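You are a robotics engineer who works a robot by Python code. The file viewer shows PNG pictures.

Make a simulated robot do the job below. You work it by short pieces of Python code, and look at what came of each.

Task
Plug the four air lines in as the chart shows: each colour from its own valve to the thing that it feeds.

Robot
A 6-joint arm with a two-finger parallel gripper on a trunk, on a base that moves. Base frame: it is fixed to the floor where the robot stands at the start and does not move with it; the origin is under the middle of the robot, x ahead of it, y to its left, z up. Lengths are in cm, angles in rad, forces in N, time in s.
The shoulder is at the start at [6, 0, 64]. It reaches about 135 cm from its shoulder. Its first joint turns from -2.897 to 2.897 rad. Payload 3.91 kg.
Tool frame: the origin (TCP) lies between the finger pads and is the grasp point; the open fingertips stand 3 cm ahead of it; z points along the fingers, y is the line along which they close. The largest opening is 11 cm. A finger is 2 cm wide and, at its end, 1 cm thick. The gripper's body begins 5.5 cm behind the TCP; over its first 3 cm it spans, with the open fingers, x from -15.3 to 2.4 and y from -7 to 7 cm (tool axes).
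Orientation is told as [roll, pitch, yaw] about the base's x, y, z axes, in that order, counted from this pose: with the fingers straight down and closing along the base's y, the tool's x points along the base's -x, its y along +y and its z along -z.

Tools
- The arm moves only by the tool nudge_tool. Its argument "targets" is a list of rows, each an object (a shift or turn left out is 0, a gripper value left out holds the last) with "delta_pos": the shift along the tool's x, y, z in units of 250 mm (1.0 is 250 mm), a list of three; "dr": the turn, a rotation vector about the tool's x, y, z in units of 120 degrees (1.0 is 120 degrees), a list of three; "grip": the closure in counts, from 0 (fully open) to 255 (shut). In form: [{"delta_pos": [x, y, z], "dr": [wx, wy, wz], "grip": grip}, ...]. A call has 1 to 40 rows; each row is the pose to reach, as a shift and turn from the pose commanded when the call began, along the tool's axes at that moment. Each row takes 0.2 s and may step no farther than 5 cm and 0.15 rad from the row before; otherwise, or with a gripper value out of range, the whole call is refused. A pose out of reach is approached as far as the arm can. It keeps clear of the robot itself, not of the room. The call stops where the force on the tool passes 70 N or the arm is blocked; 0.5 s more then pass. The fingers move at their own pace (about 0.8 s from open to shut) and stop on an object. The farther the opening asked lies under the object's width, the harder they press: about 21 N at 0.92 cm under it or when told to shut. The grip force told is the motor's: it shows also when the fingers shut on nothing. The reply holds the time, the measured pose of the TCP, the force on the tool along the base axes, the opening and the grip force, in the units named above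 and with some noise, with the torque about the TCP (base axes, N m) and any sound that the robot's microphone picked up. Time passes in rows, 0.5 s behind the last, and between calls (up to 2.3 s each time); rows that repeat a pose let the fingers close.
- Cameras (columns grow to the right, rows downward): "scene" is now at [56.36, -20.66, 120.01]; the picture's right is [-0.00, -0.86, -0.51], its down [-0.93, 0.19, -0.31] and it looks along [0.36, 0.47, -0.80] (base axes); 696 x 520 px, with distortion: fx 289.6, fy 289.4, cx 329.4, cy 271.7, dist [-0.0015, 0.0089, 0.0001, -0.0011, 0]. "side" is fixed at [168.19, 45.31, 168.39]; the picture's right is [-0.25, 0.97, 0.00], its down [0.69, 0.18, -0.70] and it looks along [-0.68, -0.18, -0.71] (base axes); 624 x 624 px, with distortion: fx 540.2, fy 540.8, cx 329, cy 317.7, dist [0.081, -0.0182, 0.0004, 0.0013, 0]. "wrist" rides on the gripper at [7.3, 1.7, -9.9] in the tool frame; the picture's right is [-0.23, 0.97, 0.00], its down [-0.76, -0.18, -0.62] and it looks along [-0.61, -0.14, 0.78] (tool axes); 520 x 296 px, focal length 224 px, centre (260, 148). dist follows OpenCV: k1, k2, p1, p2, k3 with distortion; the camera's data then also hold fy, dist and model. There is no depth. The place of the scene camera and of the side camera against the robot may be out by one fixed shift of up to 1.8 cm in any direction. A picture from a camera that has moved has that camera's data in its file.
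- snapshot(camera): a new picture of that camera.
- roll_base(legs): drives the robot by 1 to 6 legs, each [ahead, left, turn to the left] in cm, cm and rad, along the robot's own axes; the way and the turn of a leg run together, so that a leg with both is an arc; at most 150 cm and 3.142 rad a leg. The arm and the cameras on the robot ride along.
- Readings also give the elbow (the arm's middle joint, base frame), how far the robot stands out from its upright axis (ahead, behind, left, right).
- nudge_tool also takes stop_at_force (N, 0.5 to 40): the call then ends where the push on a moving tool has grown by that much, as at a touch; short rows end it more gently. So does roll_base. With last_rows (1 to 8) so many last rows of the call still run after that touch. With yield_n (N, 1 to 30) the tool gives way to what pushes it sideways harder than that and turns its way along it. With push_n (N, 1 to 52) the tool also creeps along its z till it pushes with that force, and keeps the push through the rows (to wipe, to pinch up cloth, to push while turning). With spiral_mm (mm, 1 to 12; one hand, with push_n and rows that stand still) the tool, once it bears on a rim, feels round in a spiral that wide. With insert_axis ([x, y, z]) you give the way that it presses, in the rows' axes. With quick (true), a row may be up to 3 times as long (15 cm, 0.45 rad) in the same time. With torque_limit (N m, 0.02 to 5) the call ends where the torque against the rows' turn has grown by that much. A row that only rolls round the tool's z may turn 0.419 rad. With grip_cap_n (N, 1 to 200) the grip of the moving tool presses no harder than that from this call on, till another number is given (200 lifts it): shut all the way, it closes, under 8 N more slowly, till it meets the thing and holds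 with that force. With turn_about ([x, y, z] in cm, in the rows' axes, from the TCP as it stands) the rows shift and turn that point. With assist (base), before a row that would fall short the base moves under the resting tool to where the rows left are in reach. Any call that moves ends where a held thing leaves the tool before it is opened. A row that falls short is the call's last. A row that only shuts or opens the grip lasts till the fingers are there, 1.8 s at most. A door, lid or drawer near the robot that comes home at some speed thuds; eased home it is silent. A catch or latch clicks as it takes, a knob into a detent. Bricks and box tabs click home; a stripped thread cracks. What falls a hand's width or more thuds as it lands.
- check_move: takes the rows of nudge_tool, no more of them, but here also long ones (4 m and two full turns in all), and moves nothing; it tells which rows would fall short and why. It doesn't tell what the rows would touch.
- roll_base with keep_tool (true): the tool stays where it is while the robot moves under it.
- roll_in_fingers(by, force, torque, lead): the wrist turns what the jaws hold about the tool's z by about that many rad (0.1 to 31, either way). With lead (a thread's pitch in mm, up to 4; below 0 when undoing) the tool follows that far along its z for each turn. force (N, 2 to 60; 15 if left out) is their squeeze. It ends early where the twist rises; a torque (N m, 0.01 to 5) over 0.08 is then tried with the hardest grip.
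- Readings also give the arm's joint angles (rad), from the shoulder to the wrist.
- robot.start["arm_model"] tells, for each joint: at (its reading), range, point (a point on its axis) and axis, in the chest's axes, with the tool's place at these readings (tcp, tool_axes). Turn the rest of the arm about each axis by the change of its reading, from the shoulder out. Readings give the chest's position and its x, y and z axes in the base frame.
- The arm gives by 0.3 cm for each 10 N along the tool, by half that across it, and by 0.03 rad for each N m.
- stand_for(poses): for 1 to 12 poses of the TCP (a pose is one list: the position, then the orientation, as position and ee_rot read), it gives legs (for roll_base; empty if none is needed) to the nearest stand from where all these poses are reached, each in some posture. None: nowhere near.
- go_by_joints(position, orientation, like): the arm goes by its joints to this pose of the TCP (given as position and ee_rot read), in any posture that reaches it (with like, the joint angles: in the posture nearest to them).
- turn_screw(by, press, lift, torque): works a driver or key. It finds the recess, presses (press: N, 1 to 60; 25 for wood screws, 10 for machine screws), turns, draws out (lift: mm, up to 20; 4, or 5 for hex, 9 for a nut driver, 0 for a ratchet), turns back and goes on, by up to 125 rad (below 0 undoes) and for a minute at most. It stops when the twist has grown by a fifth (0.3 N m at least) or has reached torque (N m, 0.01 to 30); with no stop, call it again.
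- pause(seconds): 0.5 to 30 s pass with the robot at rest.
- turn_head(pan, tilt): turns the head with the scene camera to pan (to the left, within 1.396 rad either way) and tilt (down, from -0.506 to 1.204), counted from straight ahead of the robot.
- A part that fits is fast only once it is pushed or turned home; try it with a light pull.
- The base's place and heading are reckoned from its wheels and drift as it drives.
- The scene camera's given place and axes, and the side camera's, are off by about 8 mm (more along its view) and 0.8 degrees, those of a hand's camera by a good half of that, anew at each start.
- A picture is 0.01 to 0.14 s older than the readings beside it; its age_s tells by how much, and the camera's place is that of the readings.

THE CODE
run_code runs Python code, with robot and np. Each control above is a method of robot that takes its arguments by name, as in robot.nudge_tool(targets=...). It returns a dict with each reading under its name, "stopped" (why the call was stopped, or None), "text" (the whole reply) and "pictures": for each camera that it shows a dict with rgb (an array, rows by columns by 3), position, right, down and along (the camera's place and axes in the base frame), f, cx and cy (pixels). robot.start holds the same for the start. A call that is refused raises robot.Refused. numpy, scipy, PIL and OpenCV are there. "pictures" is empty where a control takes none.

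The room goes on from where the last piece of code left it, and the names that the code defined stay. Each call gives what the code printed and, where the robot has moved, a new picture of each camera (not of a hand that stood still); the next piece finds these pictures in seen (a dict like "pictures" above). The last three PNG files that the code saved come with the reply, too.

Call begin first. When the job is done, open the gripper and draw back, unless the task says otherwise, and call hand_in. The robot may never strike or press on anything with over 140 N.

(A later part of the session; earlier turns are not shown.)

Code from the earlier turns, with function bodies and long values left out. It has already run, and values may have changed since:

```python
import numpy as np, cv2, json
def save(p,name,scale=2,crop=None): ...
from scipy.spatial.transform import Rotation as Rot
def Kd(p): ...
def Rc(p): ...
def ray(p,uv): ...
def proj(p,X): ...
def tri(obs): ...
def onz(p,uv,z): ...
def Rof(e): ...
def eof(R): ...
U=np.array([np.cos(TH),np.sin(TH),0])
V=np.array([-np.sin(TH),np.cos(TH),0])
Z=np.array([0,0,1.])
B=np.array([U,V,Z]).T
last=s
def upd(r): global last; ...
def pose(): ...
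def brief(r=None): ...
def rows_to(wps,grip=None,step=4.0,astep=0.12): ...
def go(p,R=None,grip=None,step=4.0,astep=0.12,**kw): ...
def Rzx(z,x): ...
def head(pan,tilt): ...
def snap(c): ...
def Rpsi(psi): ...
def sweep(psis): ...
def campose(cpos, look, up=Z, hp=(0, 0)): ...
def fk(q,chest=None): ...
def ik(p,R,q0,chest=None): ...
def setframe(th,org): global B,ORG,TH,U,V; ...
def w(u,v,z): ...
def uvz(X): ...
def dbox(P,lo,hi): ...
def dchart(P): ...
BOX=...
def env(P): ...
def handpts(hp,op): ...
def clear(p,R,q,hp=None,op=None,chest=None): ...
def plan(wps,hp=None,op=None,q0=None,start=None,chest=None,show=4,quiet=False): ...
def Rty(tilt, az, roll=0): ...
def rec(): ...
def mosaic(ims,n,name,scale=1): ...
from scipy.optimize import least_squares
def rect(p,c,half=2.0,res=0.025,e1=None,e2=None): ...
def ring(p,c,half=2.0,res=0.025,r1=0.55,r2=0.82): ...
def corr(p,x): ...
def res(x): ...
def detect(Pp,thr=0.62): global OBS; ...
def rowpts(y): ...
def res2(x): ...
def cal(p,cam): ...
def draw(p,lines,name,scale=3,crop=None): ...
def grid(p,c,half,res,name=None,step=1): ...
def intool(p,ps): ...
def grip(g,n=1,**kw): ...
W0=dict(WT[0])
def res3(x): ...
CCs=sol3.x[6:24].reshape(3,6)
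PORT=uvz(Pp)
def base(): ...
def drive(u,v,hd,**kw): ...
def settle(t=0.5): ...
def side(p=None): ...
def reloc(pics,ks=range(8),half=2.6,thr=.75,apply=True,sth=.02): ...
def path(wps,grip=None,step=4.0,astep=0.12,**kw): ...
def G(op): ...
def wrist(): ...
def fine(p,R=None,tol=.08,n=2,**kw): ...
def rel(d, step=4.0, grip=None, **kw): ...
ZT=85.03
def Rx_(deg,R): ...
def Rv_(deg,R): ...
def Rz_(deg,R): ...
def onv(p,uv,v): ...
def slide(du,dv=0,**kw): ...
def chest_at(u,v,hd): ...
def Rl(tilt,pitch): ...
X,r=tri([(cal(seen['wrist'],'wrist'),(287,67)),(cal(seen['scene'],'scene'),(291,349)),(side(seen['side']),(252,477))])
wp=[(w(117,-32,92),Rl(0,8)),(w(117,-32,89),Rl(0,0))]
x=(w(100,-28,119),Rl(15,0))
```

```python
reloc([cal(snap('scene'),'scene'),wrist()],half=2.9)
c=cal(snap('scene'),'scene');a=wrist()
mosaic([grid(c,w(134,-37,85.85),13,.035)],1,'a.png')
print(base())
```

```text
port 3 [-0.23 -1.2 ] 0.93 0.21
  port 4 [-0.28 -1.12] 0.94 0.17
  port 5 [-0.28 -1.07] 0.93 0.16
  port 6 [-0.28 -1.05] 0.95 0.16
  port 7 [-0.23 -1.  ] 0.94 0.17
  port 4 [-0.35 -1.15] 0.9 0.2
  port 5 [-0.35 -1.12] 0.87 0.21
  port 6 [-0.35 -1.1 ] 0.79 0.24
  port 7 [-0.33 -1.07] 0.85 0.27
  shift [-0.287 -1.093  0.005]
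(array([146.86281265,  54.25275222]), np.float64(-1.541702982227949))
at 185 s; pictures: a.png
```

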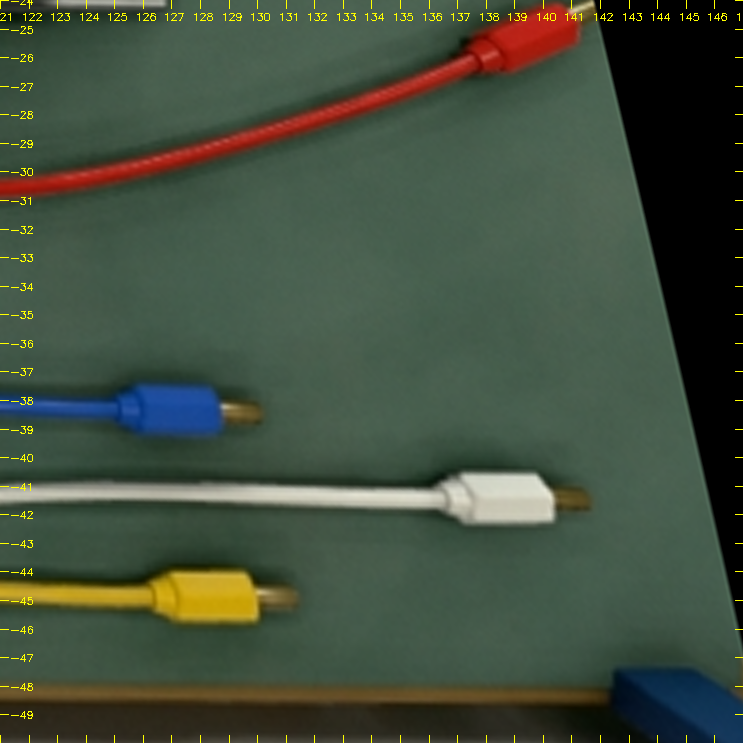

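```python
_hp0=handpts
def handpts(hp,op):
    S=_hp0(hp,op);Rh_=Rot.from_rotvec([-hp[0],0,0]).as_matrix()@Rot.from_rotvec([0,hp[1],0]).as_matrix()
    for b in(-3.2,3.2):
        for a_ in(-3,0):
            for c_ in(3.2,10): S.append(('head',*(np.array([-8.6,0,-13.05])+Rh_@np.array([a_,b,c_])),1.2))
    S+=[('mount',-4,0,-8,2.5)]
    return S
BOX['post2']=([142.5,-51,84],[156,-47.3,130])
PHI=42
def pickpose(tip,ang,h=0.1,s=3.45,phi=None):
    # tip (u,v) of the stem, ang: direction of the stem in deg; lowest finger corner h over the bench, s behind the tip
    R=Rty(-(phi or PHI),ang+180);d=np.cos(np.radians(ang))*U+np.sin(np.radians(ang))*V
    C1=w(tip[0],tip[1],ZT+h)-s*d
    return C1-R@np.array([-1,0,3.]),R
def plugwire(tip,d,up=None):
    up=Z if up is None else up;e1=np.cross(d,up);e1/=np.linalg.norm(e1);e2=np.cross(e1,d);L=[]
    t=np.linspace(0,2*np.pi,25)
    for s_,r in((0,.38),(1.6,.38),(1.6,.86),(4.4,.86)):
        L.append((tip-s_*d+r*(np.cos(t)[:,None]*e1+np.sin(t)[:,None]*e2),(0,255,255)))
    L.append((np.array([tip+d,tip-7*d]),(255,255,0)));return L
head(1.39,0);head(1.39,.6);print(last['head pan, tilt'])
pp=pickpose((142.3,-24),25,h=5)
wp=[(w(122,-22,112),Rty(0,-70)),(w(135,-24,104),Rty(-20,-155)),pp]
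plan(wp,op=4);plan([pickpose((142.3,-24),25)],start=pp,q0=plan(wp,quiet=True)['q'],op=4,show=6)
```

```text
[1.389, 0.0]
 plan: lim 0.18 err 0.00 jump 0.11 [('head-table', 5.0), ('fing-table', 5.1), ('head-sign', 5.8), ('head-wall', 6.2)] q [0.29 0.42 0.   1.38 0.56 1.82 0.88]
 plan: lim 0.22 err 0.00 jump 0.04 [('head-table', 0.1), ('fing-table', 0.2), ('mount-table', 3.8), ('body-valves', 4.9), ('mount-valves', 5.1), ('head-valves', 5.7)] q [0.29 0.44 0.   1.44 0.55 1.75 0.84]
at 188 s; pictures: scene, wrist, side
```

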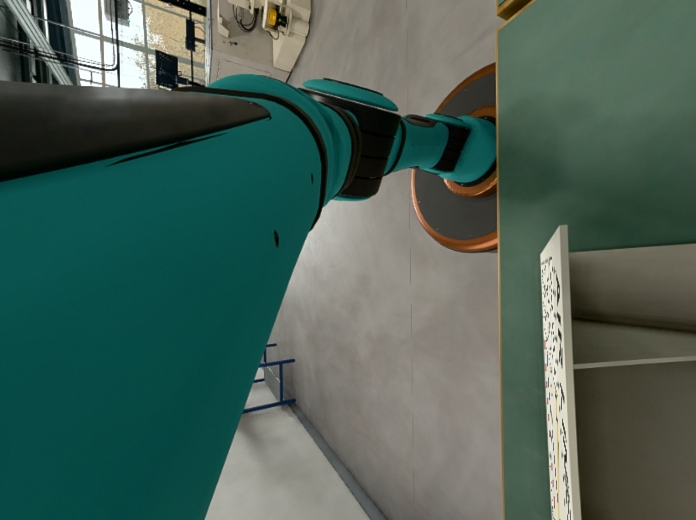

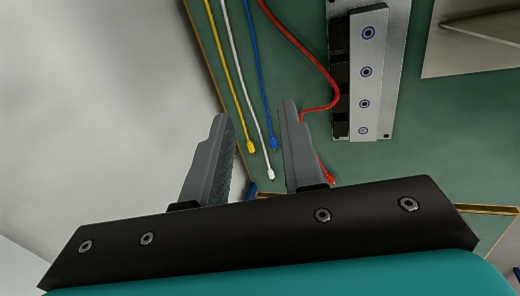

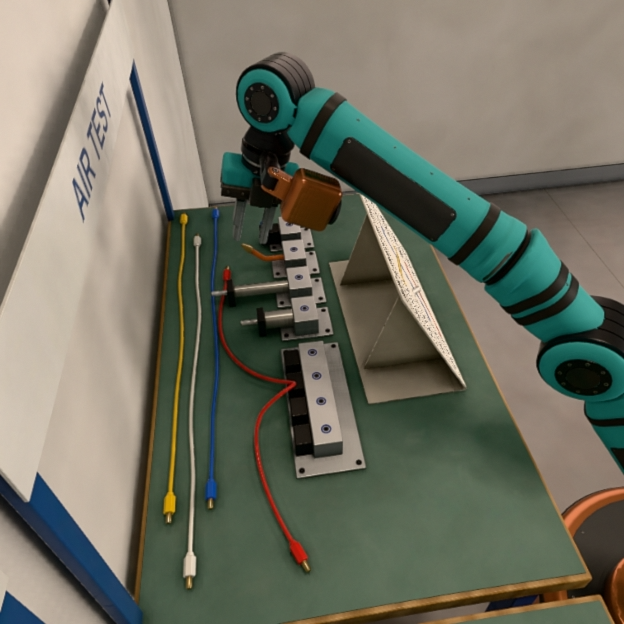

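```python
path(wp[:2],grip=G(4),step=3);brief()
head(1.39,.6);print(last['head pan, tilt'])
plan([pickpose((142.3,-24),25)],op=4,show=6)
fine(*pp);brief();a=wrist()
mosaic([grid(a,w(140,-25,85.85),5,.0125)],1,'a.png')
```

```text
t 193.4 uvz [135.15 -24.13 104.12] rot [0.004, 0.349, -2.278] F [0.0, 0.4, 0.8] T [0.0, 0.0, -0.01] open 4.05 gf 0.1 stop None
[1.389, 0.602]
 plan: lim 0.24 err 0.00 jump 0.05 [('fing-table', 0.2), ('head-table', 2.4), ('mount-table', 3.8), ('body-valves', 4.9), ('mount-valves', 5.1), ('head-valves', 5.7)] q [0.29 0.44 0.   1.44 0.55 1.75 0.83]
t 199.0 uvz [137.96 -25.99  93.08] rot [0.002, 0.733, -2.275] F [0.4, -0.4, 0.4] T [0.0, 0.0, 0.04] open 4.05 gf 0.1 stop None
at 199 s; pictures: scene, wrist, side, a.png
```

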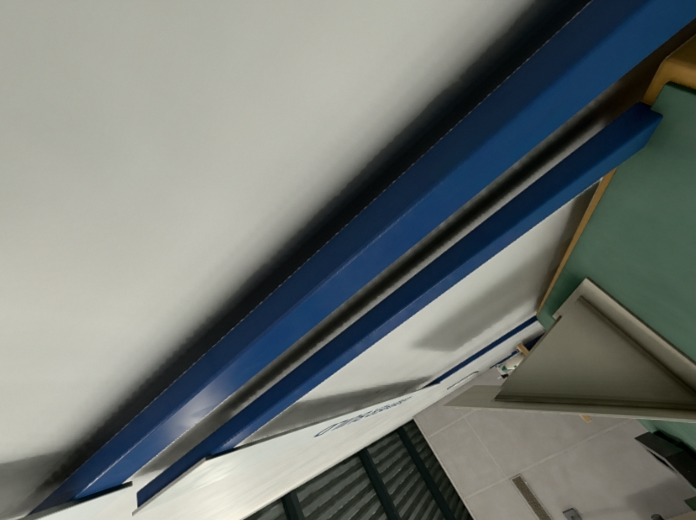

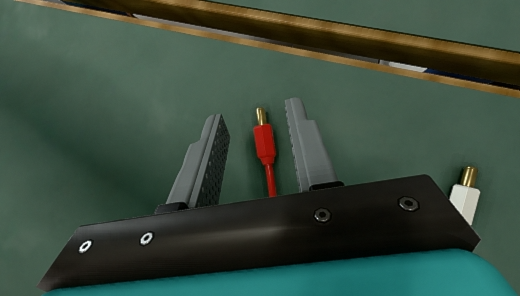

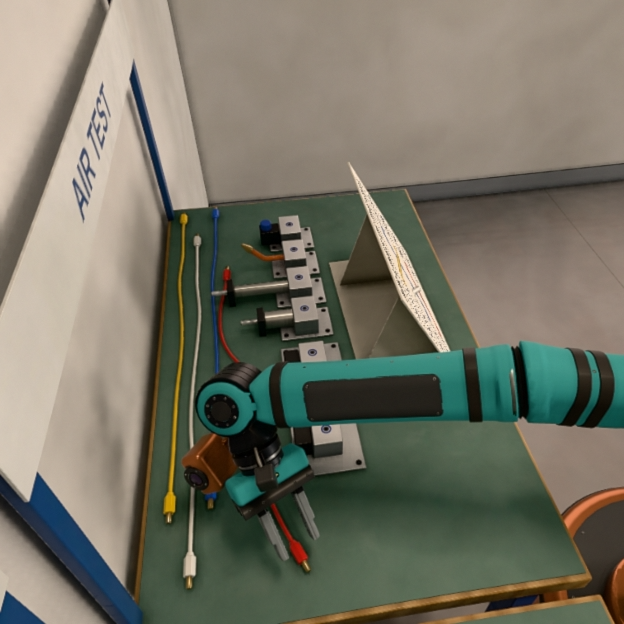

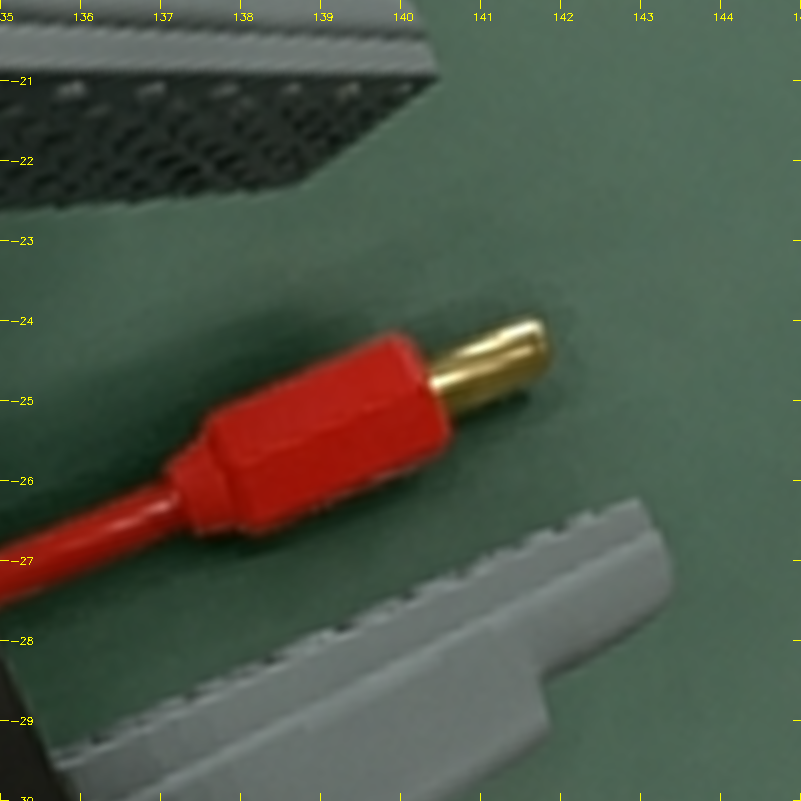

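```python
def pick(tip,ang,phi=None,s=3.45,op=3.4):
    p,R=pickpose(tip,ang,h=1.6,phi=phi,s=s);r=fine(p,R,grip=G(op),step=2,n=1)
    p,R=pickpose(tip,ang,h=0.45,phi=phi,s=s);r=go(p,R,step=.5,stop_at_force=4)
    if r['stopped']: brief();return
    rel(-.8*Z,step=.08,stop_at_force=2.5);brief()
    P,R=pose();print('corner over bench',round((P+R@np.array([-1,0,3]))[2]-ZT,2))
    return wrist(),pose()
a0,ps0=pick((141.85,-24.25),23)
rel(.05*Z);grip(255,3);brief();a1=wrist();ps1=pose()
d=np.cos(np.radians(23))*U+np.sin(np.radians(23))*V
mosaic([draw(x,plugwire(w(141.85,-24.25,85.87),d),None,5,(190,50,340,200)) for x in(a0,a1)],2,'a.png')
```

```text
t 204.5 uvz [137.51 -26.42  87.92] rot [0.0, 0.735, -2.31] F [-0.5, -1.3, 1.6] T [-0.02, -0.01, -0.01] open 3.41 gf 0.1 stop stopped in row 7: the force on the tool changed by as much as was asked; the commanded pose now lies on the row's line, as far along as the tool got
corner over bench -0.01
t 206.1 uvz [137.53 -26.27  87.99] rot [-0.001, 0.737, -2.319] F [0.2, -0.1, 0.1] T [0.01, 0.01, -0.02] open 1.4 gf 20.4 stop None
at 206 s; pictures: scene, wrist, side, a.png
```

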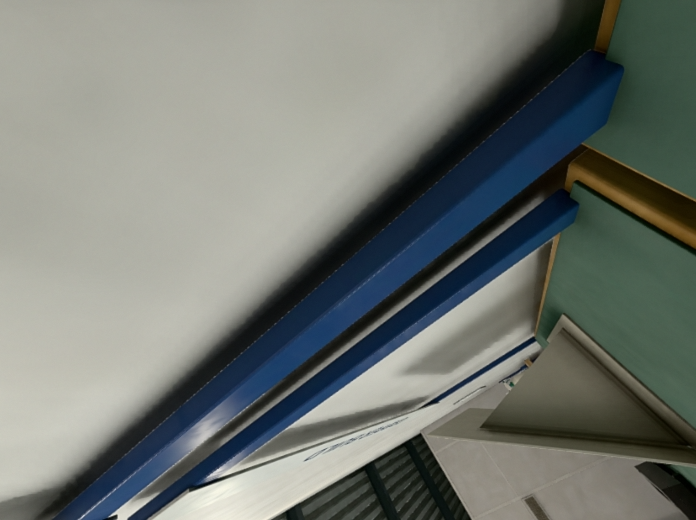

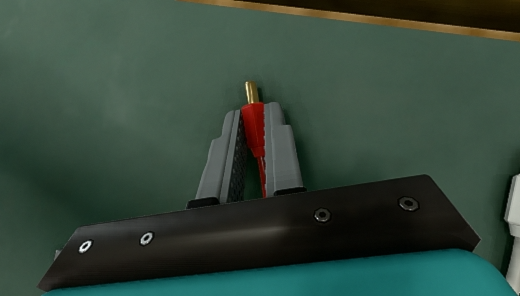

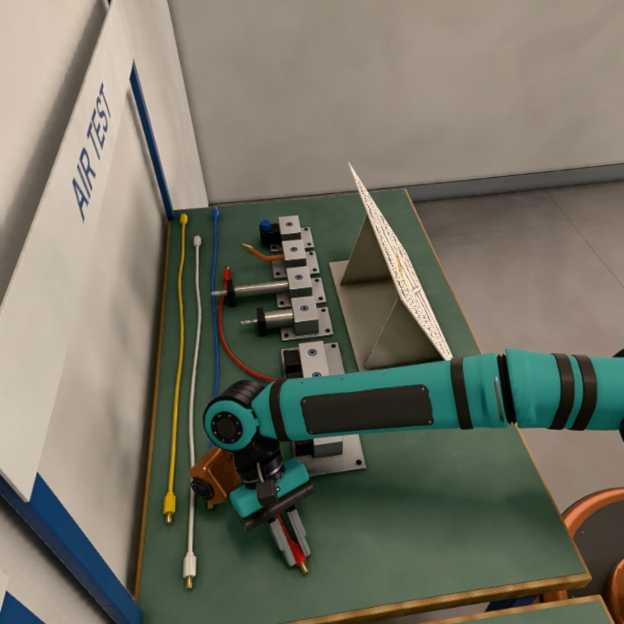

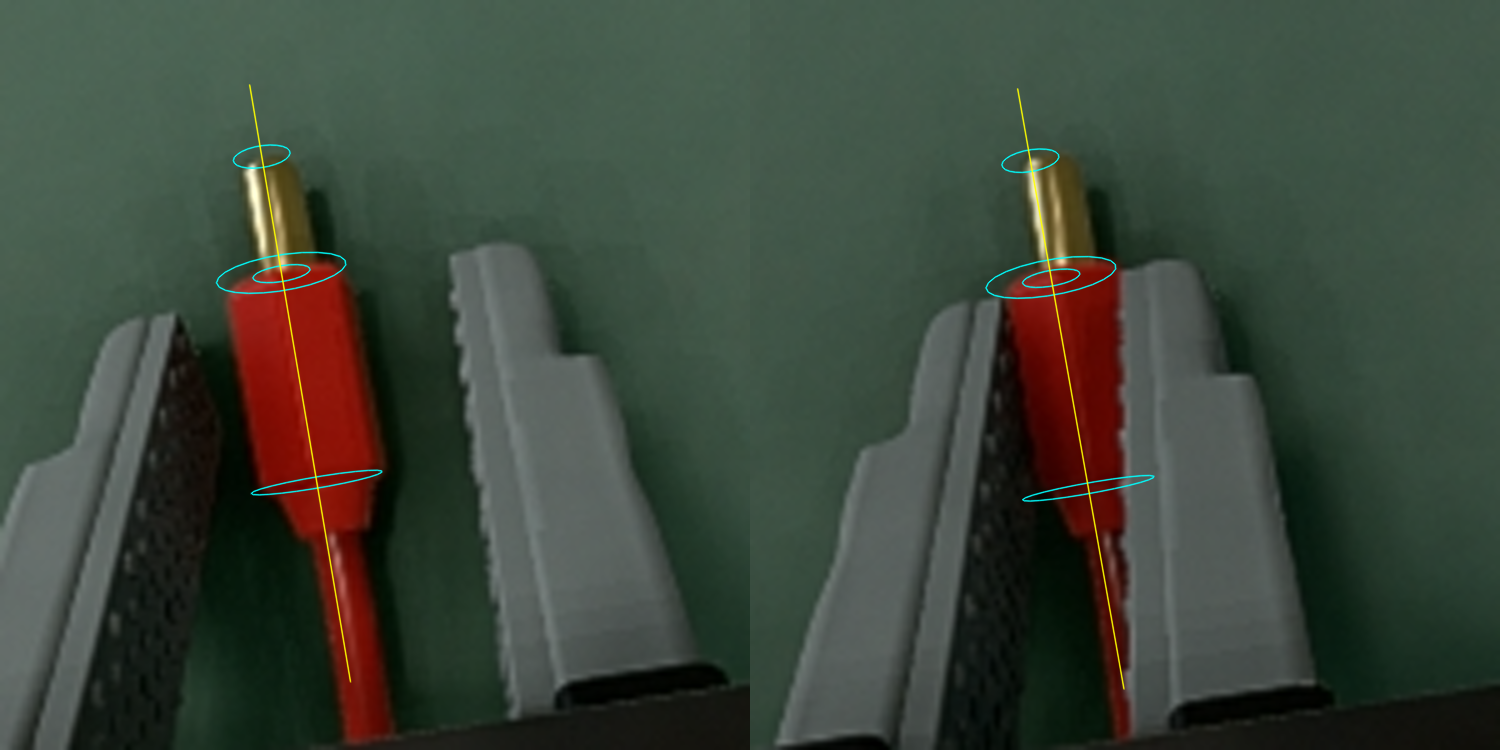

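```python
def plugmodel(phi=PHI,s=3.45,h=.8):
    f=np.radians(phi);a=np.array([np.cos(f),0,np.sin(f)]);up=np.array([np.sin(f),0,-np.cos(f)])
    return np.array([-1,0,3.])+s*a+h*up,a
TIP,AX=plugmodel();print(TIP)
def tippose(X,R): return np.array(X)-R@TIP,R
def Rins(az,dphi=0):
    # orientation that turns the plug axis straight down
    return Rty(np.degrees(np.arctan2(AX[0],AX[2]))+dphi,az)
def tipnow():
    P,R=pose();return P+R@TIP,R@AX
def WTc(img):
    q=corr(W0,CCs[0]);q['rgb']=img['rgb'];return q
def showplug(img,extra=[],scale=5,crop=(190,30,340,180),name=None):
    return draw(WTc(img),plugwire(TIP,AX,np.array([1.,0,0]))+extra,name,scale,crop)
def tippath(lst,n=6):
    # waypoints that move the tip on straight lines
    X0=tipnow()[0];Ra=pose()[1];out=[]
    for X,R in lst:
        rv=Rot.from_matrix(Ra.T@R).as_rotvec();m=max(1,int(np.ceil(np.linalg.norm(rv)/.3)))
        for i in range(1,m+1): out.append(tippose(X0+(X-X0)*i/m,Ra@Rot.from_rotvec(rv*i/m).as_matrix()))
        X0,Ra=X,R
    return out
wp=tippath([(w(141,-24.5,92),pose()[1]),(w(130,-23,101),Rty(0,195)),(w(116,-20,99),Rins(188)),(w(103.8,-18.3,93.5),Rins(186))])
o=plan(wp,show=6);plan([tippose(w(103.8,-18.3,88.15),Rins(186))],start=o['end'],q0=o['q'],show=8)
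print(Rins(186)@AX)
```

```text
[2.09915413 0.         4.71398473]
 plan: lim 0.17 err 0.00 jump 0.11 [('fing-table', 2.2), ('head-table', 4.3), ('fore-chart', 4.8), ('mount-valves', 5.1), ('body-chart', 5.4), ('body-valves', 5.6)] q [ 0.42  0.19  0.    1.64 -0.87  1.04  1.44]
 plan: lim 0.85 err 0.00 jump 0.04 [('fing-valves', 0.5), ('wcam-valves', 2.4), ('fore-chart', 4.4), ('fing-table', 5.2), ('body-valves', 5.6), ('body-chart', 6.9), ('wcam-table', 7.2), ('fing-cons', 8.2)] q [ 0.42  0.21  0.    1.71 -0.91  0.98  1.52]
[-1.48418353e-16 -9.05657968e-17 -1.00000000e+00]
at 206 s; pictures: none, as the robot has not moved
```

```python
path(wp[:1],step=1.5);i0=snap('wrist');path(wp[1:],step=2,astep=.08);settle(1);brief()
def portwire(k):
    t=np.linspace(0,2*np.pi,25);X=w(*PORT[k]);return [(X+r*(np.cos(t)[:,None]*U+np.sin(t)[:,None]*V),(0,255,0)) for r in(.92,)]
def look(k,name='a.png',crop=(190,10,340,160)):
    a=wrist();X,d=tipnow();r=ring(a,w(*PORT[k]),half=2,r1=.63,r2=.92)
    if r: print('ring off',(uvz(r['X'])-PORT[k]).round(2),round(r['score'],2))
    print('tip-port',(uvz(X)-PORT[k]).round(2),'axis',(d@B).round(3))
    raw=draw(a,[],None,5,crop);im=draw(a,plugwire(X,d,U)+portwire(k),None,5,crop);save(np.hstack([raw,im]),name,1);return a
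a=look(4)
save(np.hstack([showplug(i0),showplug(a)]),'b.png',1)
save(snap('side'),'c.png',3,(140,180,420,620))
```

```text
t 215.3 uvz [106.06 -17.95  98.45] rot [-0.006, -0.842, -2.6] F [-0.1, -0.7, 0.0] T [-0.01, -0.02, -0.02] open 1.39 gf 21.0 stop None
ring off [-0.7  -0.07  0.  ] 0.55
tip-port [0.17 0.14 4.  ] axis [-0.005  0.004 -1.   ]
at 215 s; pictures: scene, wrist, side, a.png, b.png, c.png
```

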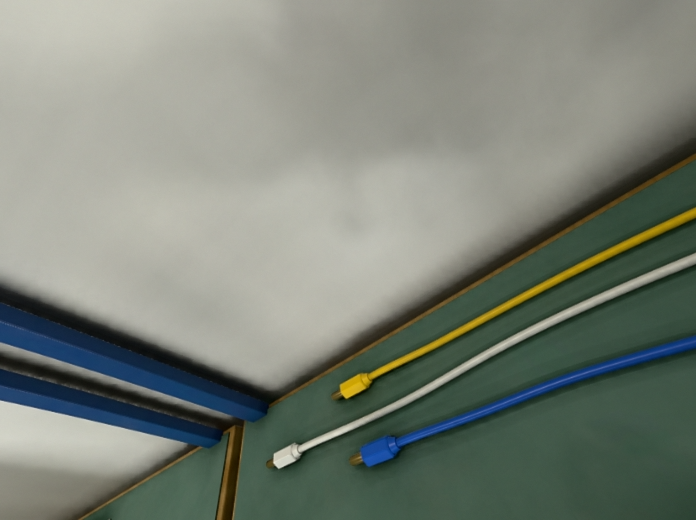

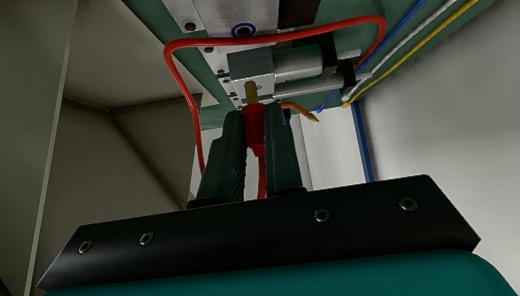

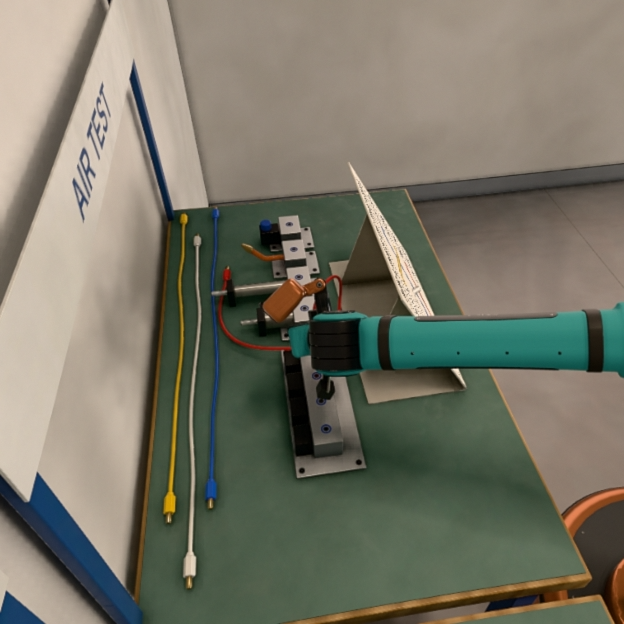

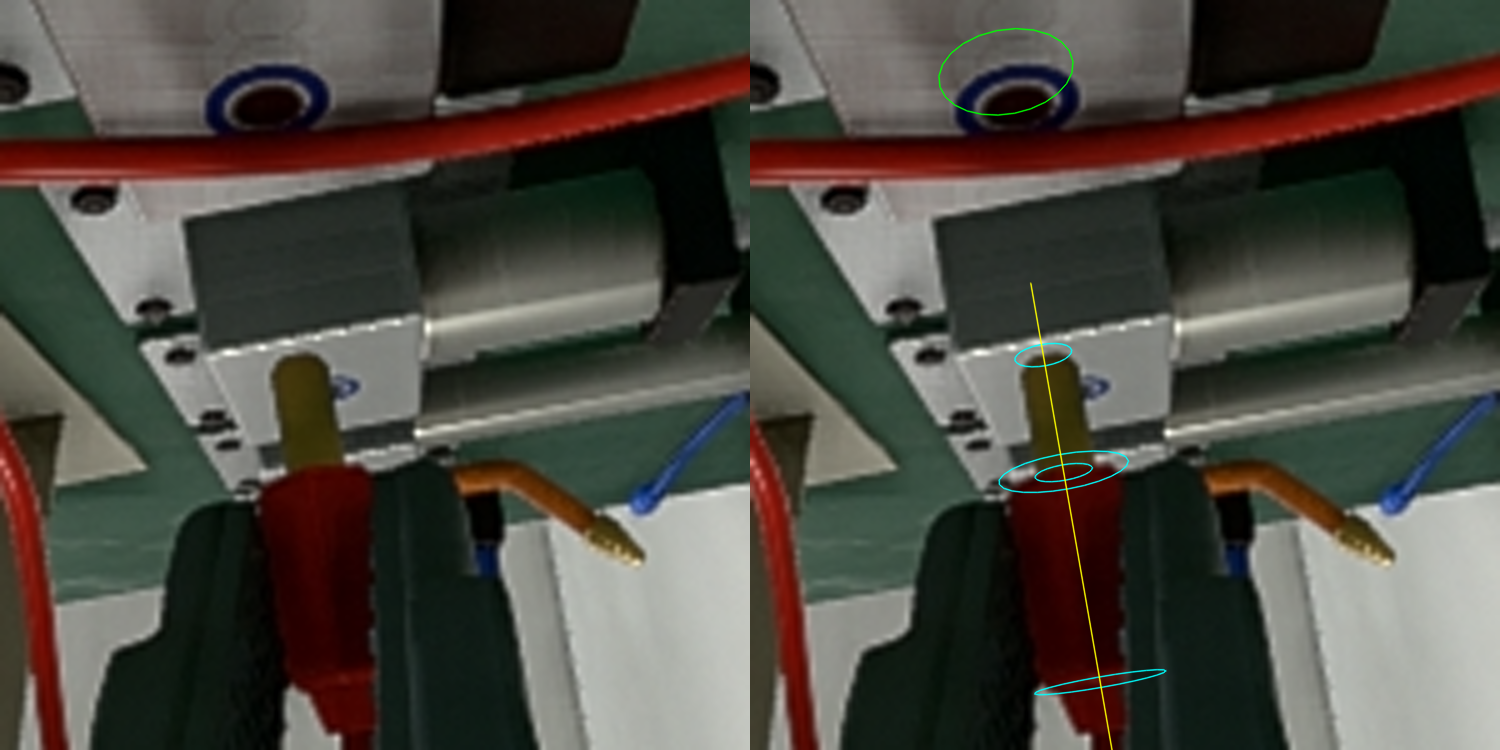

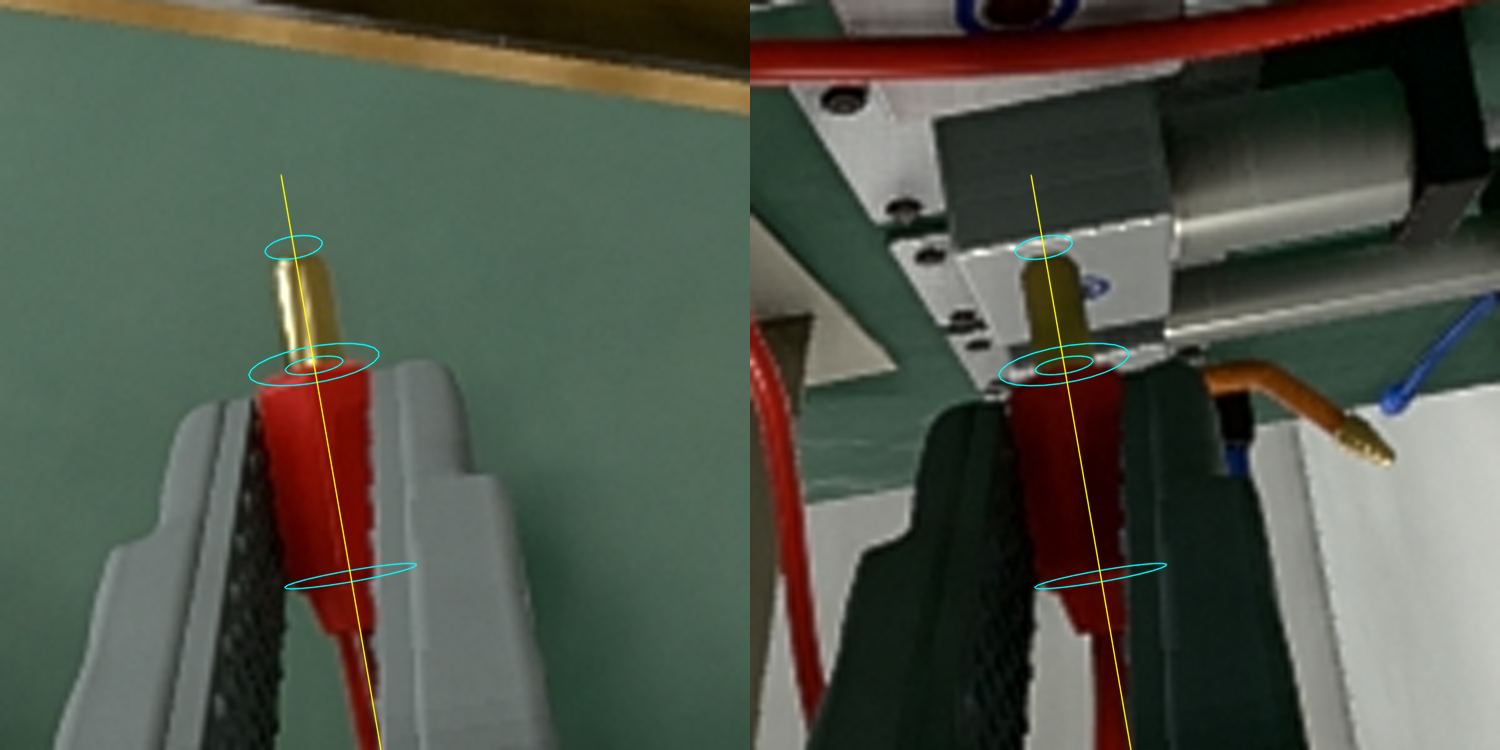

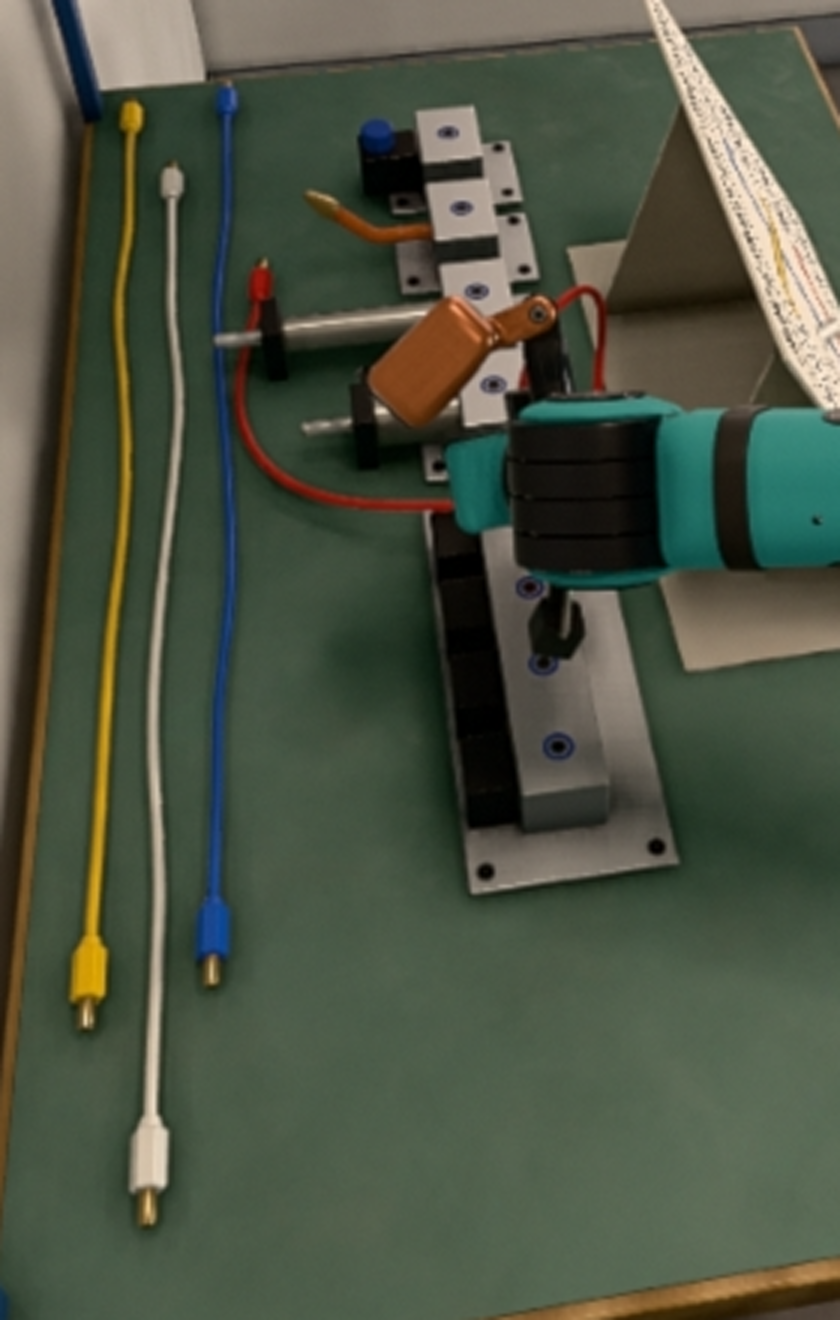

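```python
b=side()
print('crossing, wrist',[uvz(onz(a,uv,90.35)).round(1) for uv in((220,43),(245,41),(280,37),(300,32))],'side',uvz(onz(b,(290,348.5),90.35)).round(1))
def gotip(X,R=None,**kw):
    R=pose()[1] if R is None else R;return go(*tippose(X,R),**kw)
def finetip(X,R,**kw): return fine(*tippose(X,R),**kw)
RI=Rins(186)
finetip(w(106.5,-18.3,91.2),RI,n=1);brief()
rel(-2*Z,step=.1,stop_at_force=2);brief();print(uvz(tipnow()[0]).round(2))
a=look(4)
```

```text
crossing, wrist [array([103.1, -16.6,  90.4]), array([102.7, -18.4,  90.4]), array([102.4, -21. ,  90.4]), array([102.5, -22.4,  90.4])] side [102.8 -22.4  90.4]
t 217.7 uvz [108.6  -18.03  95.83] rot [-0.002, -0.831, -2.608] F [0.8, -0.3, -0.6] T [0.01, -0.02, 0.01] open 1.39 gf 21.2 stop None
t 221.1 uvz [108.53 -18.46  94.63] rot [-0.002, -0.831, -2.608] F [0.6, -0.1, -0.7] T [0.01, -0.06, 0.01] open 1.39 gf 20.4 stop stopped in row 14: the force on the tool changed by as much as was asked; the commanded pose now lies on the row's line, as far along as the tool got
[106.47 -18.67  89.9 ]
ring off [-0.95  0.03  0.  ] 0.14
tip-port [ 2.69 -0.37  0.15] axis [ 0.007  0.002 -1.   ]
at 221 s; pictures: scene, wrist, side, a.png
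```

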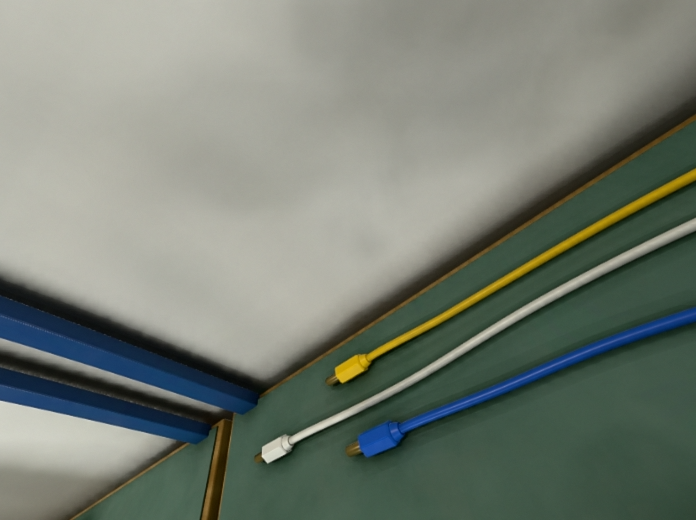

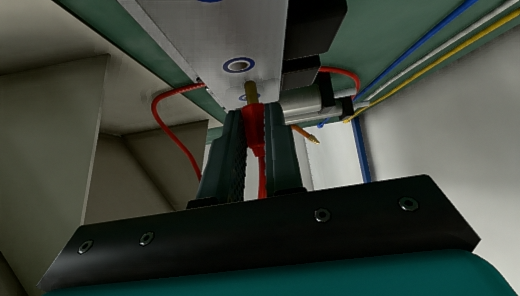

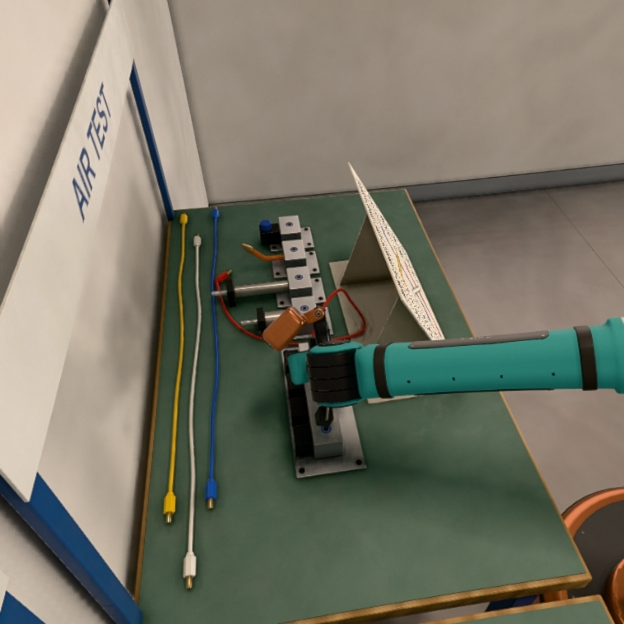

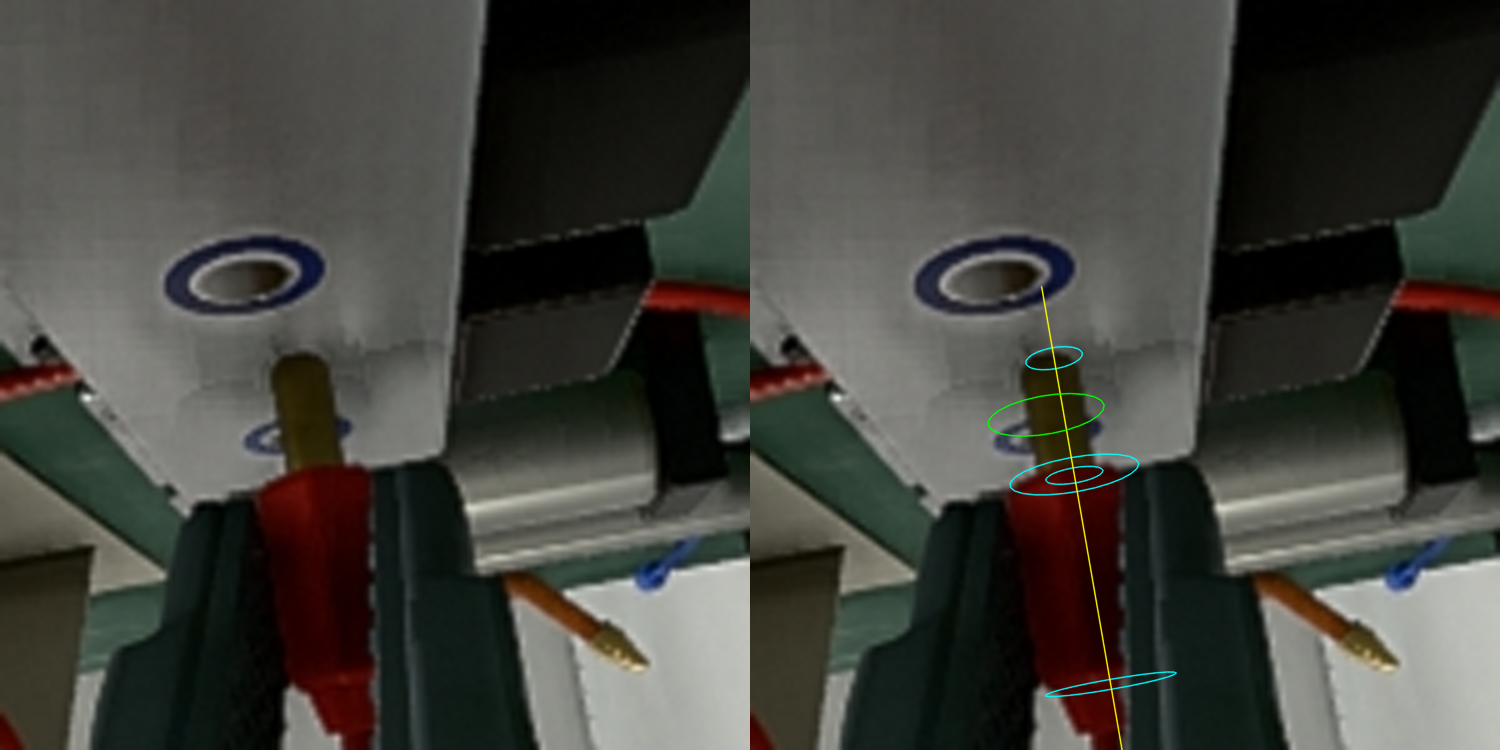

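```python
PORT[:,2]=90.03;BOX['cons'][1][2]=90.03;BOX['valves'][1][2]=90.03
def px(x,y,crop=(190,10),sc=5): return np.array([crop[0]+(x+.5)/sc-.5,crop[1]+(y+.5)/sc-.5])
def settip(uv):
    # slide the model tip along the plug axis and sideways so that it projects to uv
    global TIP
    q=corr(W0,CCs[0]);f=lambda x:proj(q,TIP+x[0]*AX+np.array([0,x[1],0]))[0]-uv
    x=least_squares(f,[0,0]).x;TIP=TIP+x[0]*AX+np.array([0,x[1],0]);print('tip shift',x.round(2),TIP.round(2))
def wristT():
    # wrist picture placed by the tool pose and the fixed mount, so that tip and camera share the same pose noise
    r=robot.snapshot(camera='wrist');q=WTc(r['pictures']['wrist']);P,R=pose()
    q['position']=P+R@q['position']
    for k in('right','down','along'): q[k]=R@q[k]
    return q
settip(px(300,364))
a=wristT();X,d=tipnow();print(uvz(X).round(2))
for n,uv in(('p3',px(245,277)),('p4',px(298,436))): print(n,(uvz(onz(a,uv,X[2]))-uvz(X)).round(2),uvz(onz(a,uv,X[2])).round(2))
r=ring(a,w(109.3,-18.3,X[2]),r1=.63,r2=.92);print(uvz(r['X']).round(2),r['score']);grid(a,w(106,-18.3,X[2]),5,.0125,'a.png');
```

```text
tip shift [-0.24  0.05] [1.92 0.05 4.55]
[106.48 -18.72  90.14]
p3 [2.75 0.32 0.  ] [109.22 -18.39  90.14]
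p4 [-2.98  0.33  0.  ] [103.49 -18.39  90.14]
[109.18 -18.35  90.14] 0.7917131185531616
at 221 s; pictures: a.png
```

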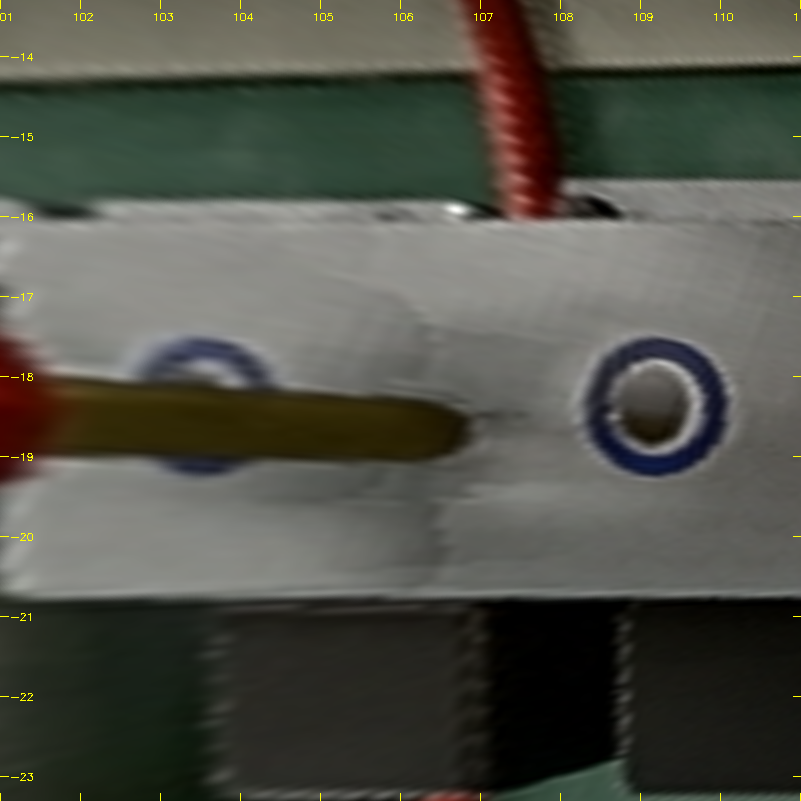

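```python
def relpath(ds,**kw):
    P,R=pose();return upd(robot.nudge_tool(targets=[{'delta_pos':(R.T@np.array(d)/25).tolist()} for d in ds],**kw))
D=-3.02*U+.28*V
relpath([.5*Z,.5*Z+D/3,.5*Z+2*D/3,.5*Z+D,.5*Z+D]);settle();brief()
def look2(k,zp=None,name='a.png'):
    a=wristT();X,d=tipnow();zp=PORT[k][2] if zp is None else zp;c=w(PORT[k][0],PORT[k][1],zp)
    print('tip',uvz(X).round(2),'axis',(d@B).round(3))
    t=np.linspace(0,2*np.pi,25);Xp=np.r_[X[:2],zp]
    L=[(Xp+r*(np.cos(t)[:,None]*U+np.sin(t)[:,None]*V),(0,255,0)) for r in(.88,)]+[(X+.3*(np.cos(t)[:,None]*U+np.sin(t)[:,None]*V),(0,255,255))]
    cr=(215,45,290,120);g=lambda im:np.clip((im/255.)**.7*255,0,255).astype(np.uint8)
    b=dict(a);b['rgb']=g(a['rgb'])
    save(np.hstack([draw(b,[],None,10,cr),draw(b,L,None,10,cr)]),name,1);return a
a=look2(4,90.12)
```

```text
t 222.9 uvz [105.32 -18.14  95.16] rot [-0.002, -0.831, -2.608] F [-0.5, -0.6, -0.1] T [-0.01, 0.0, 0.01] open 1.39 gf 21.2 stop None
tip [103.27 -18.4   90.67] axis [ 0.007  0.002 -1.   ]
at 223 s; pictures: scene, wrist, side, a.png
```

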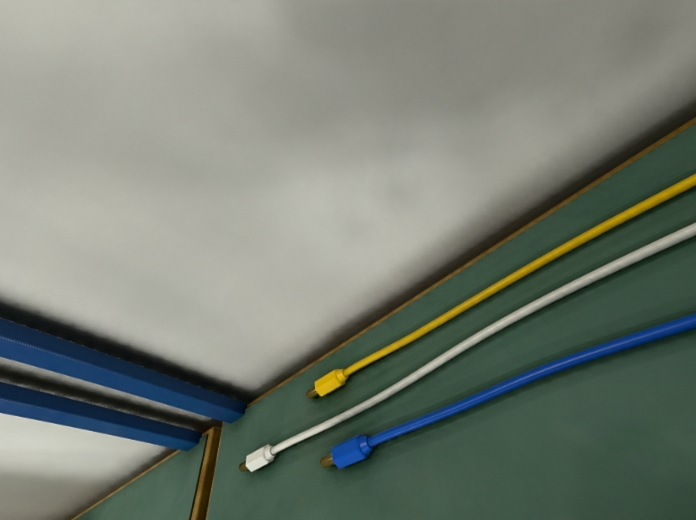

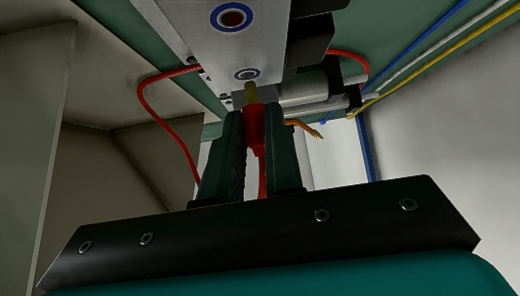

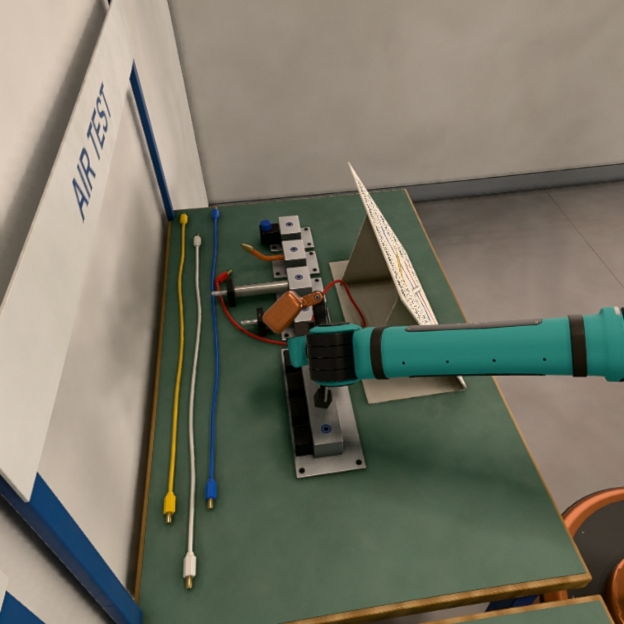

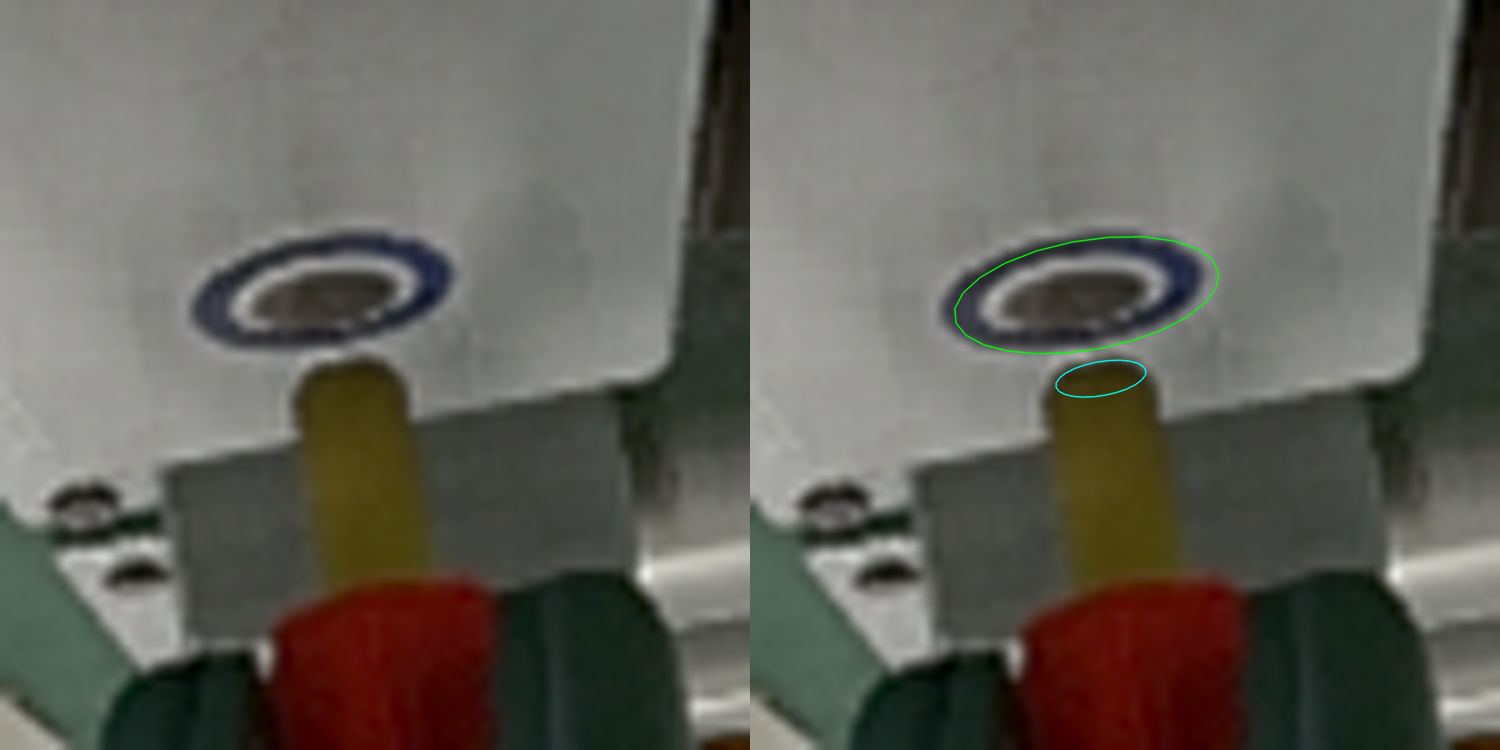

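```python
rel(.09*V+.04*U);rel(-2.2*Z,step=.1,stop_at_force=5);brief();print(last['text'].split('\n')[-3:])
a=look2(4,90.12)
```

```text
t 225.9 uvz [105.72 -17.98  94.6 ] rot [-0.004, -0.834, -2.611] F [0.6, 0.1, 0.0] T [-0.01, -0.01, 0.01] open 1.39 gf 21.0 stop stopped in row 10: the force on the tool changed by as much as was asked; the commanded pose now lies on the row's line, as far along as the tool got
['chest axes: [[0.4441, -0.896, -0.0037], [0.896, 0.4441, 0.0013], [0.0005, -0.0039, 1.0]]', 'head pan, tilt: [1.389, 0.602]', "stopped in row 10: the force on the tool changed by as much as was asked; the commanded pose now lies on the row's line, as far along as the tool got"]
tip [103.65 -18.22  90.12] axis [ 0.003  0.003 -1.   ]
at 226 s; pictures: scene, wrist, side, a.png
```

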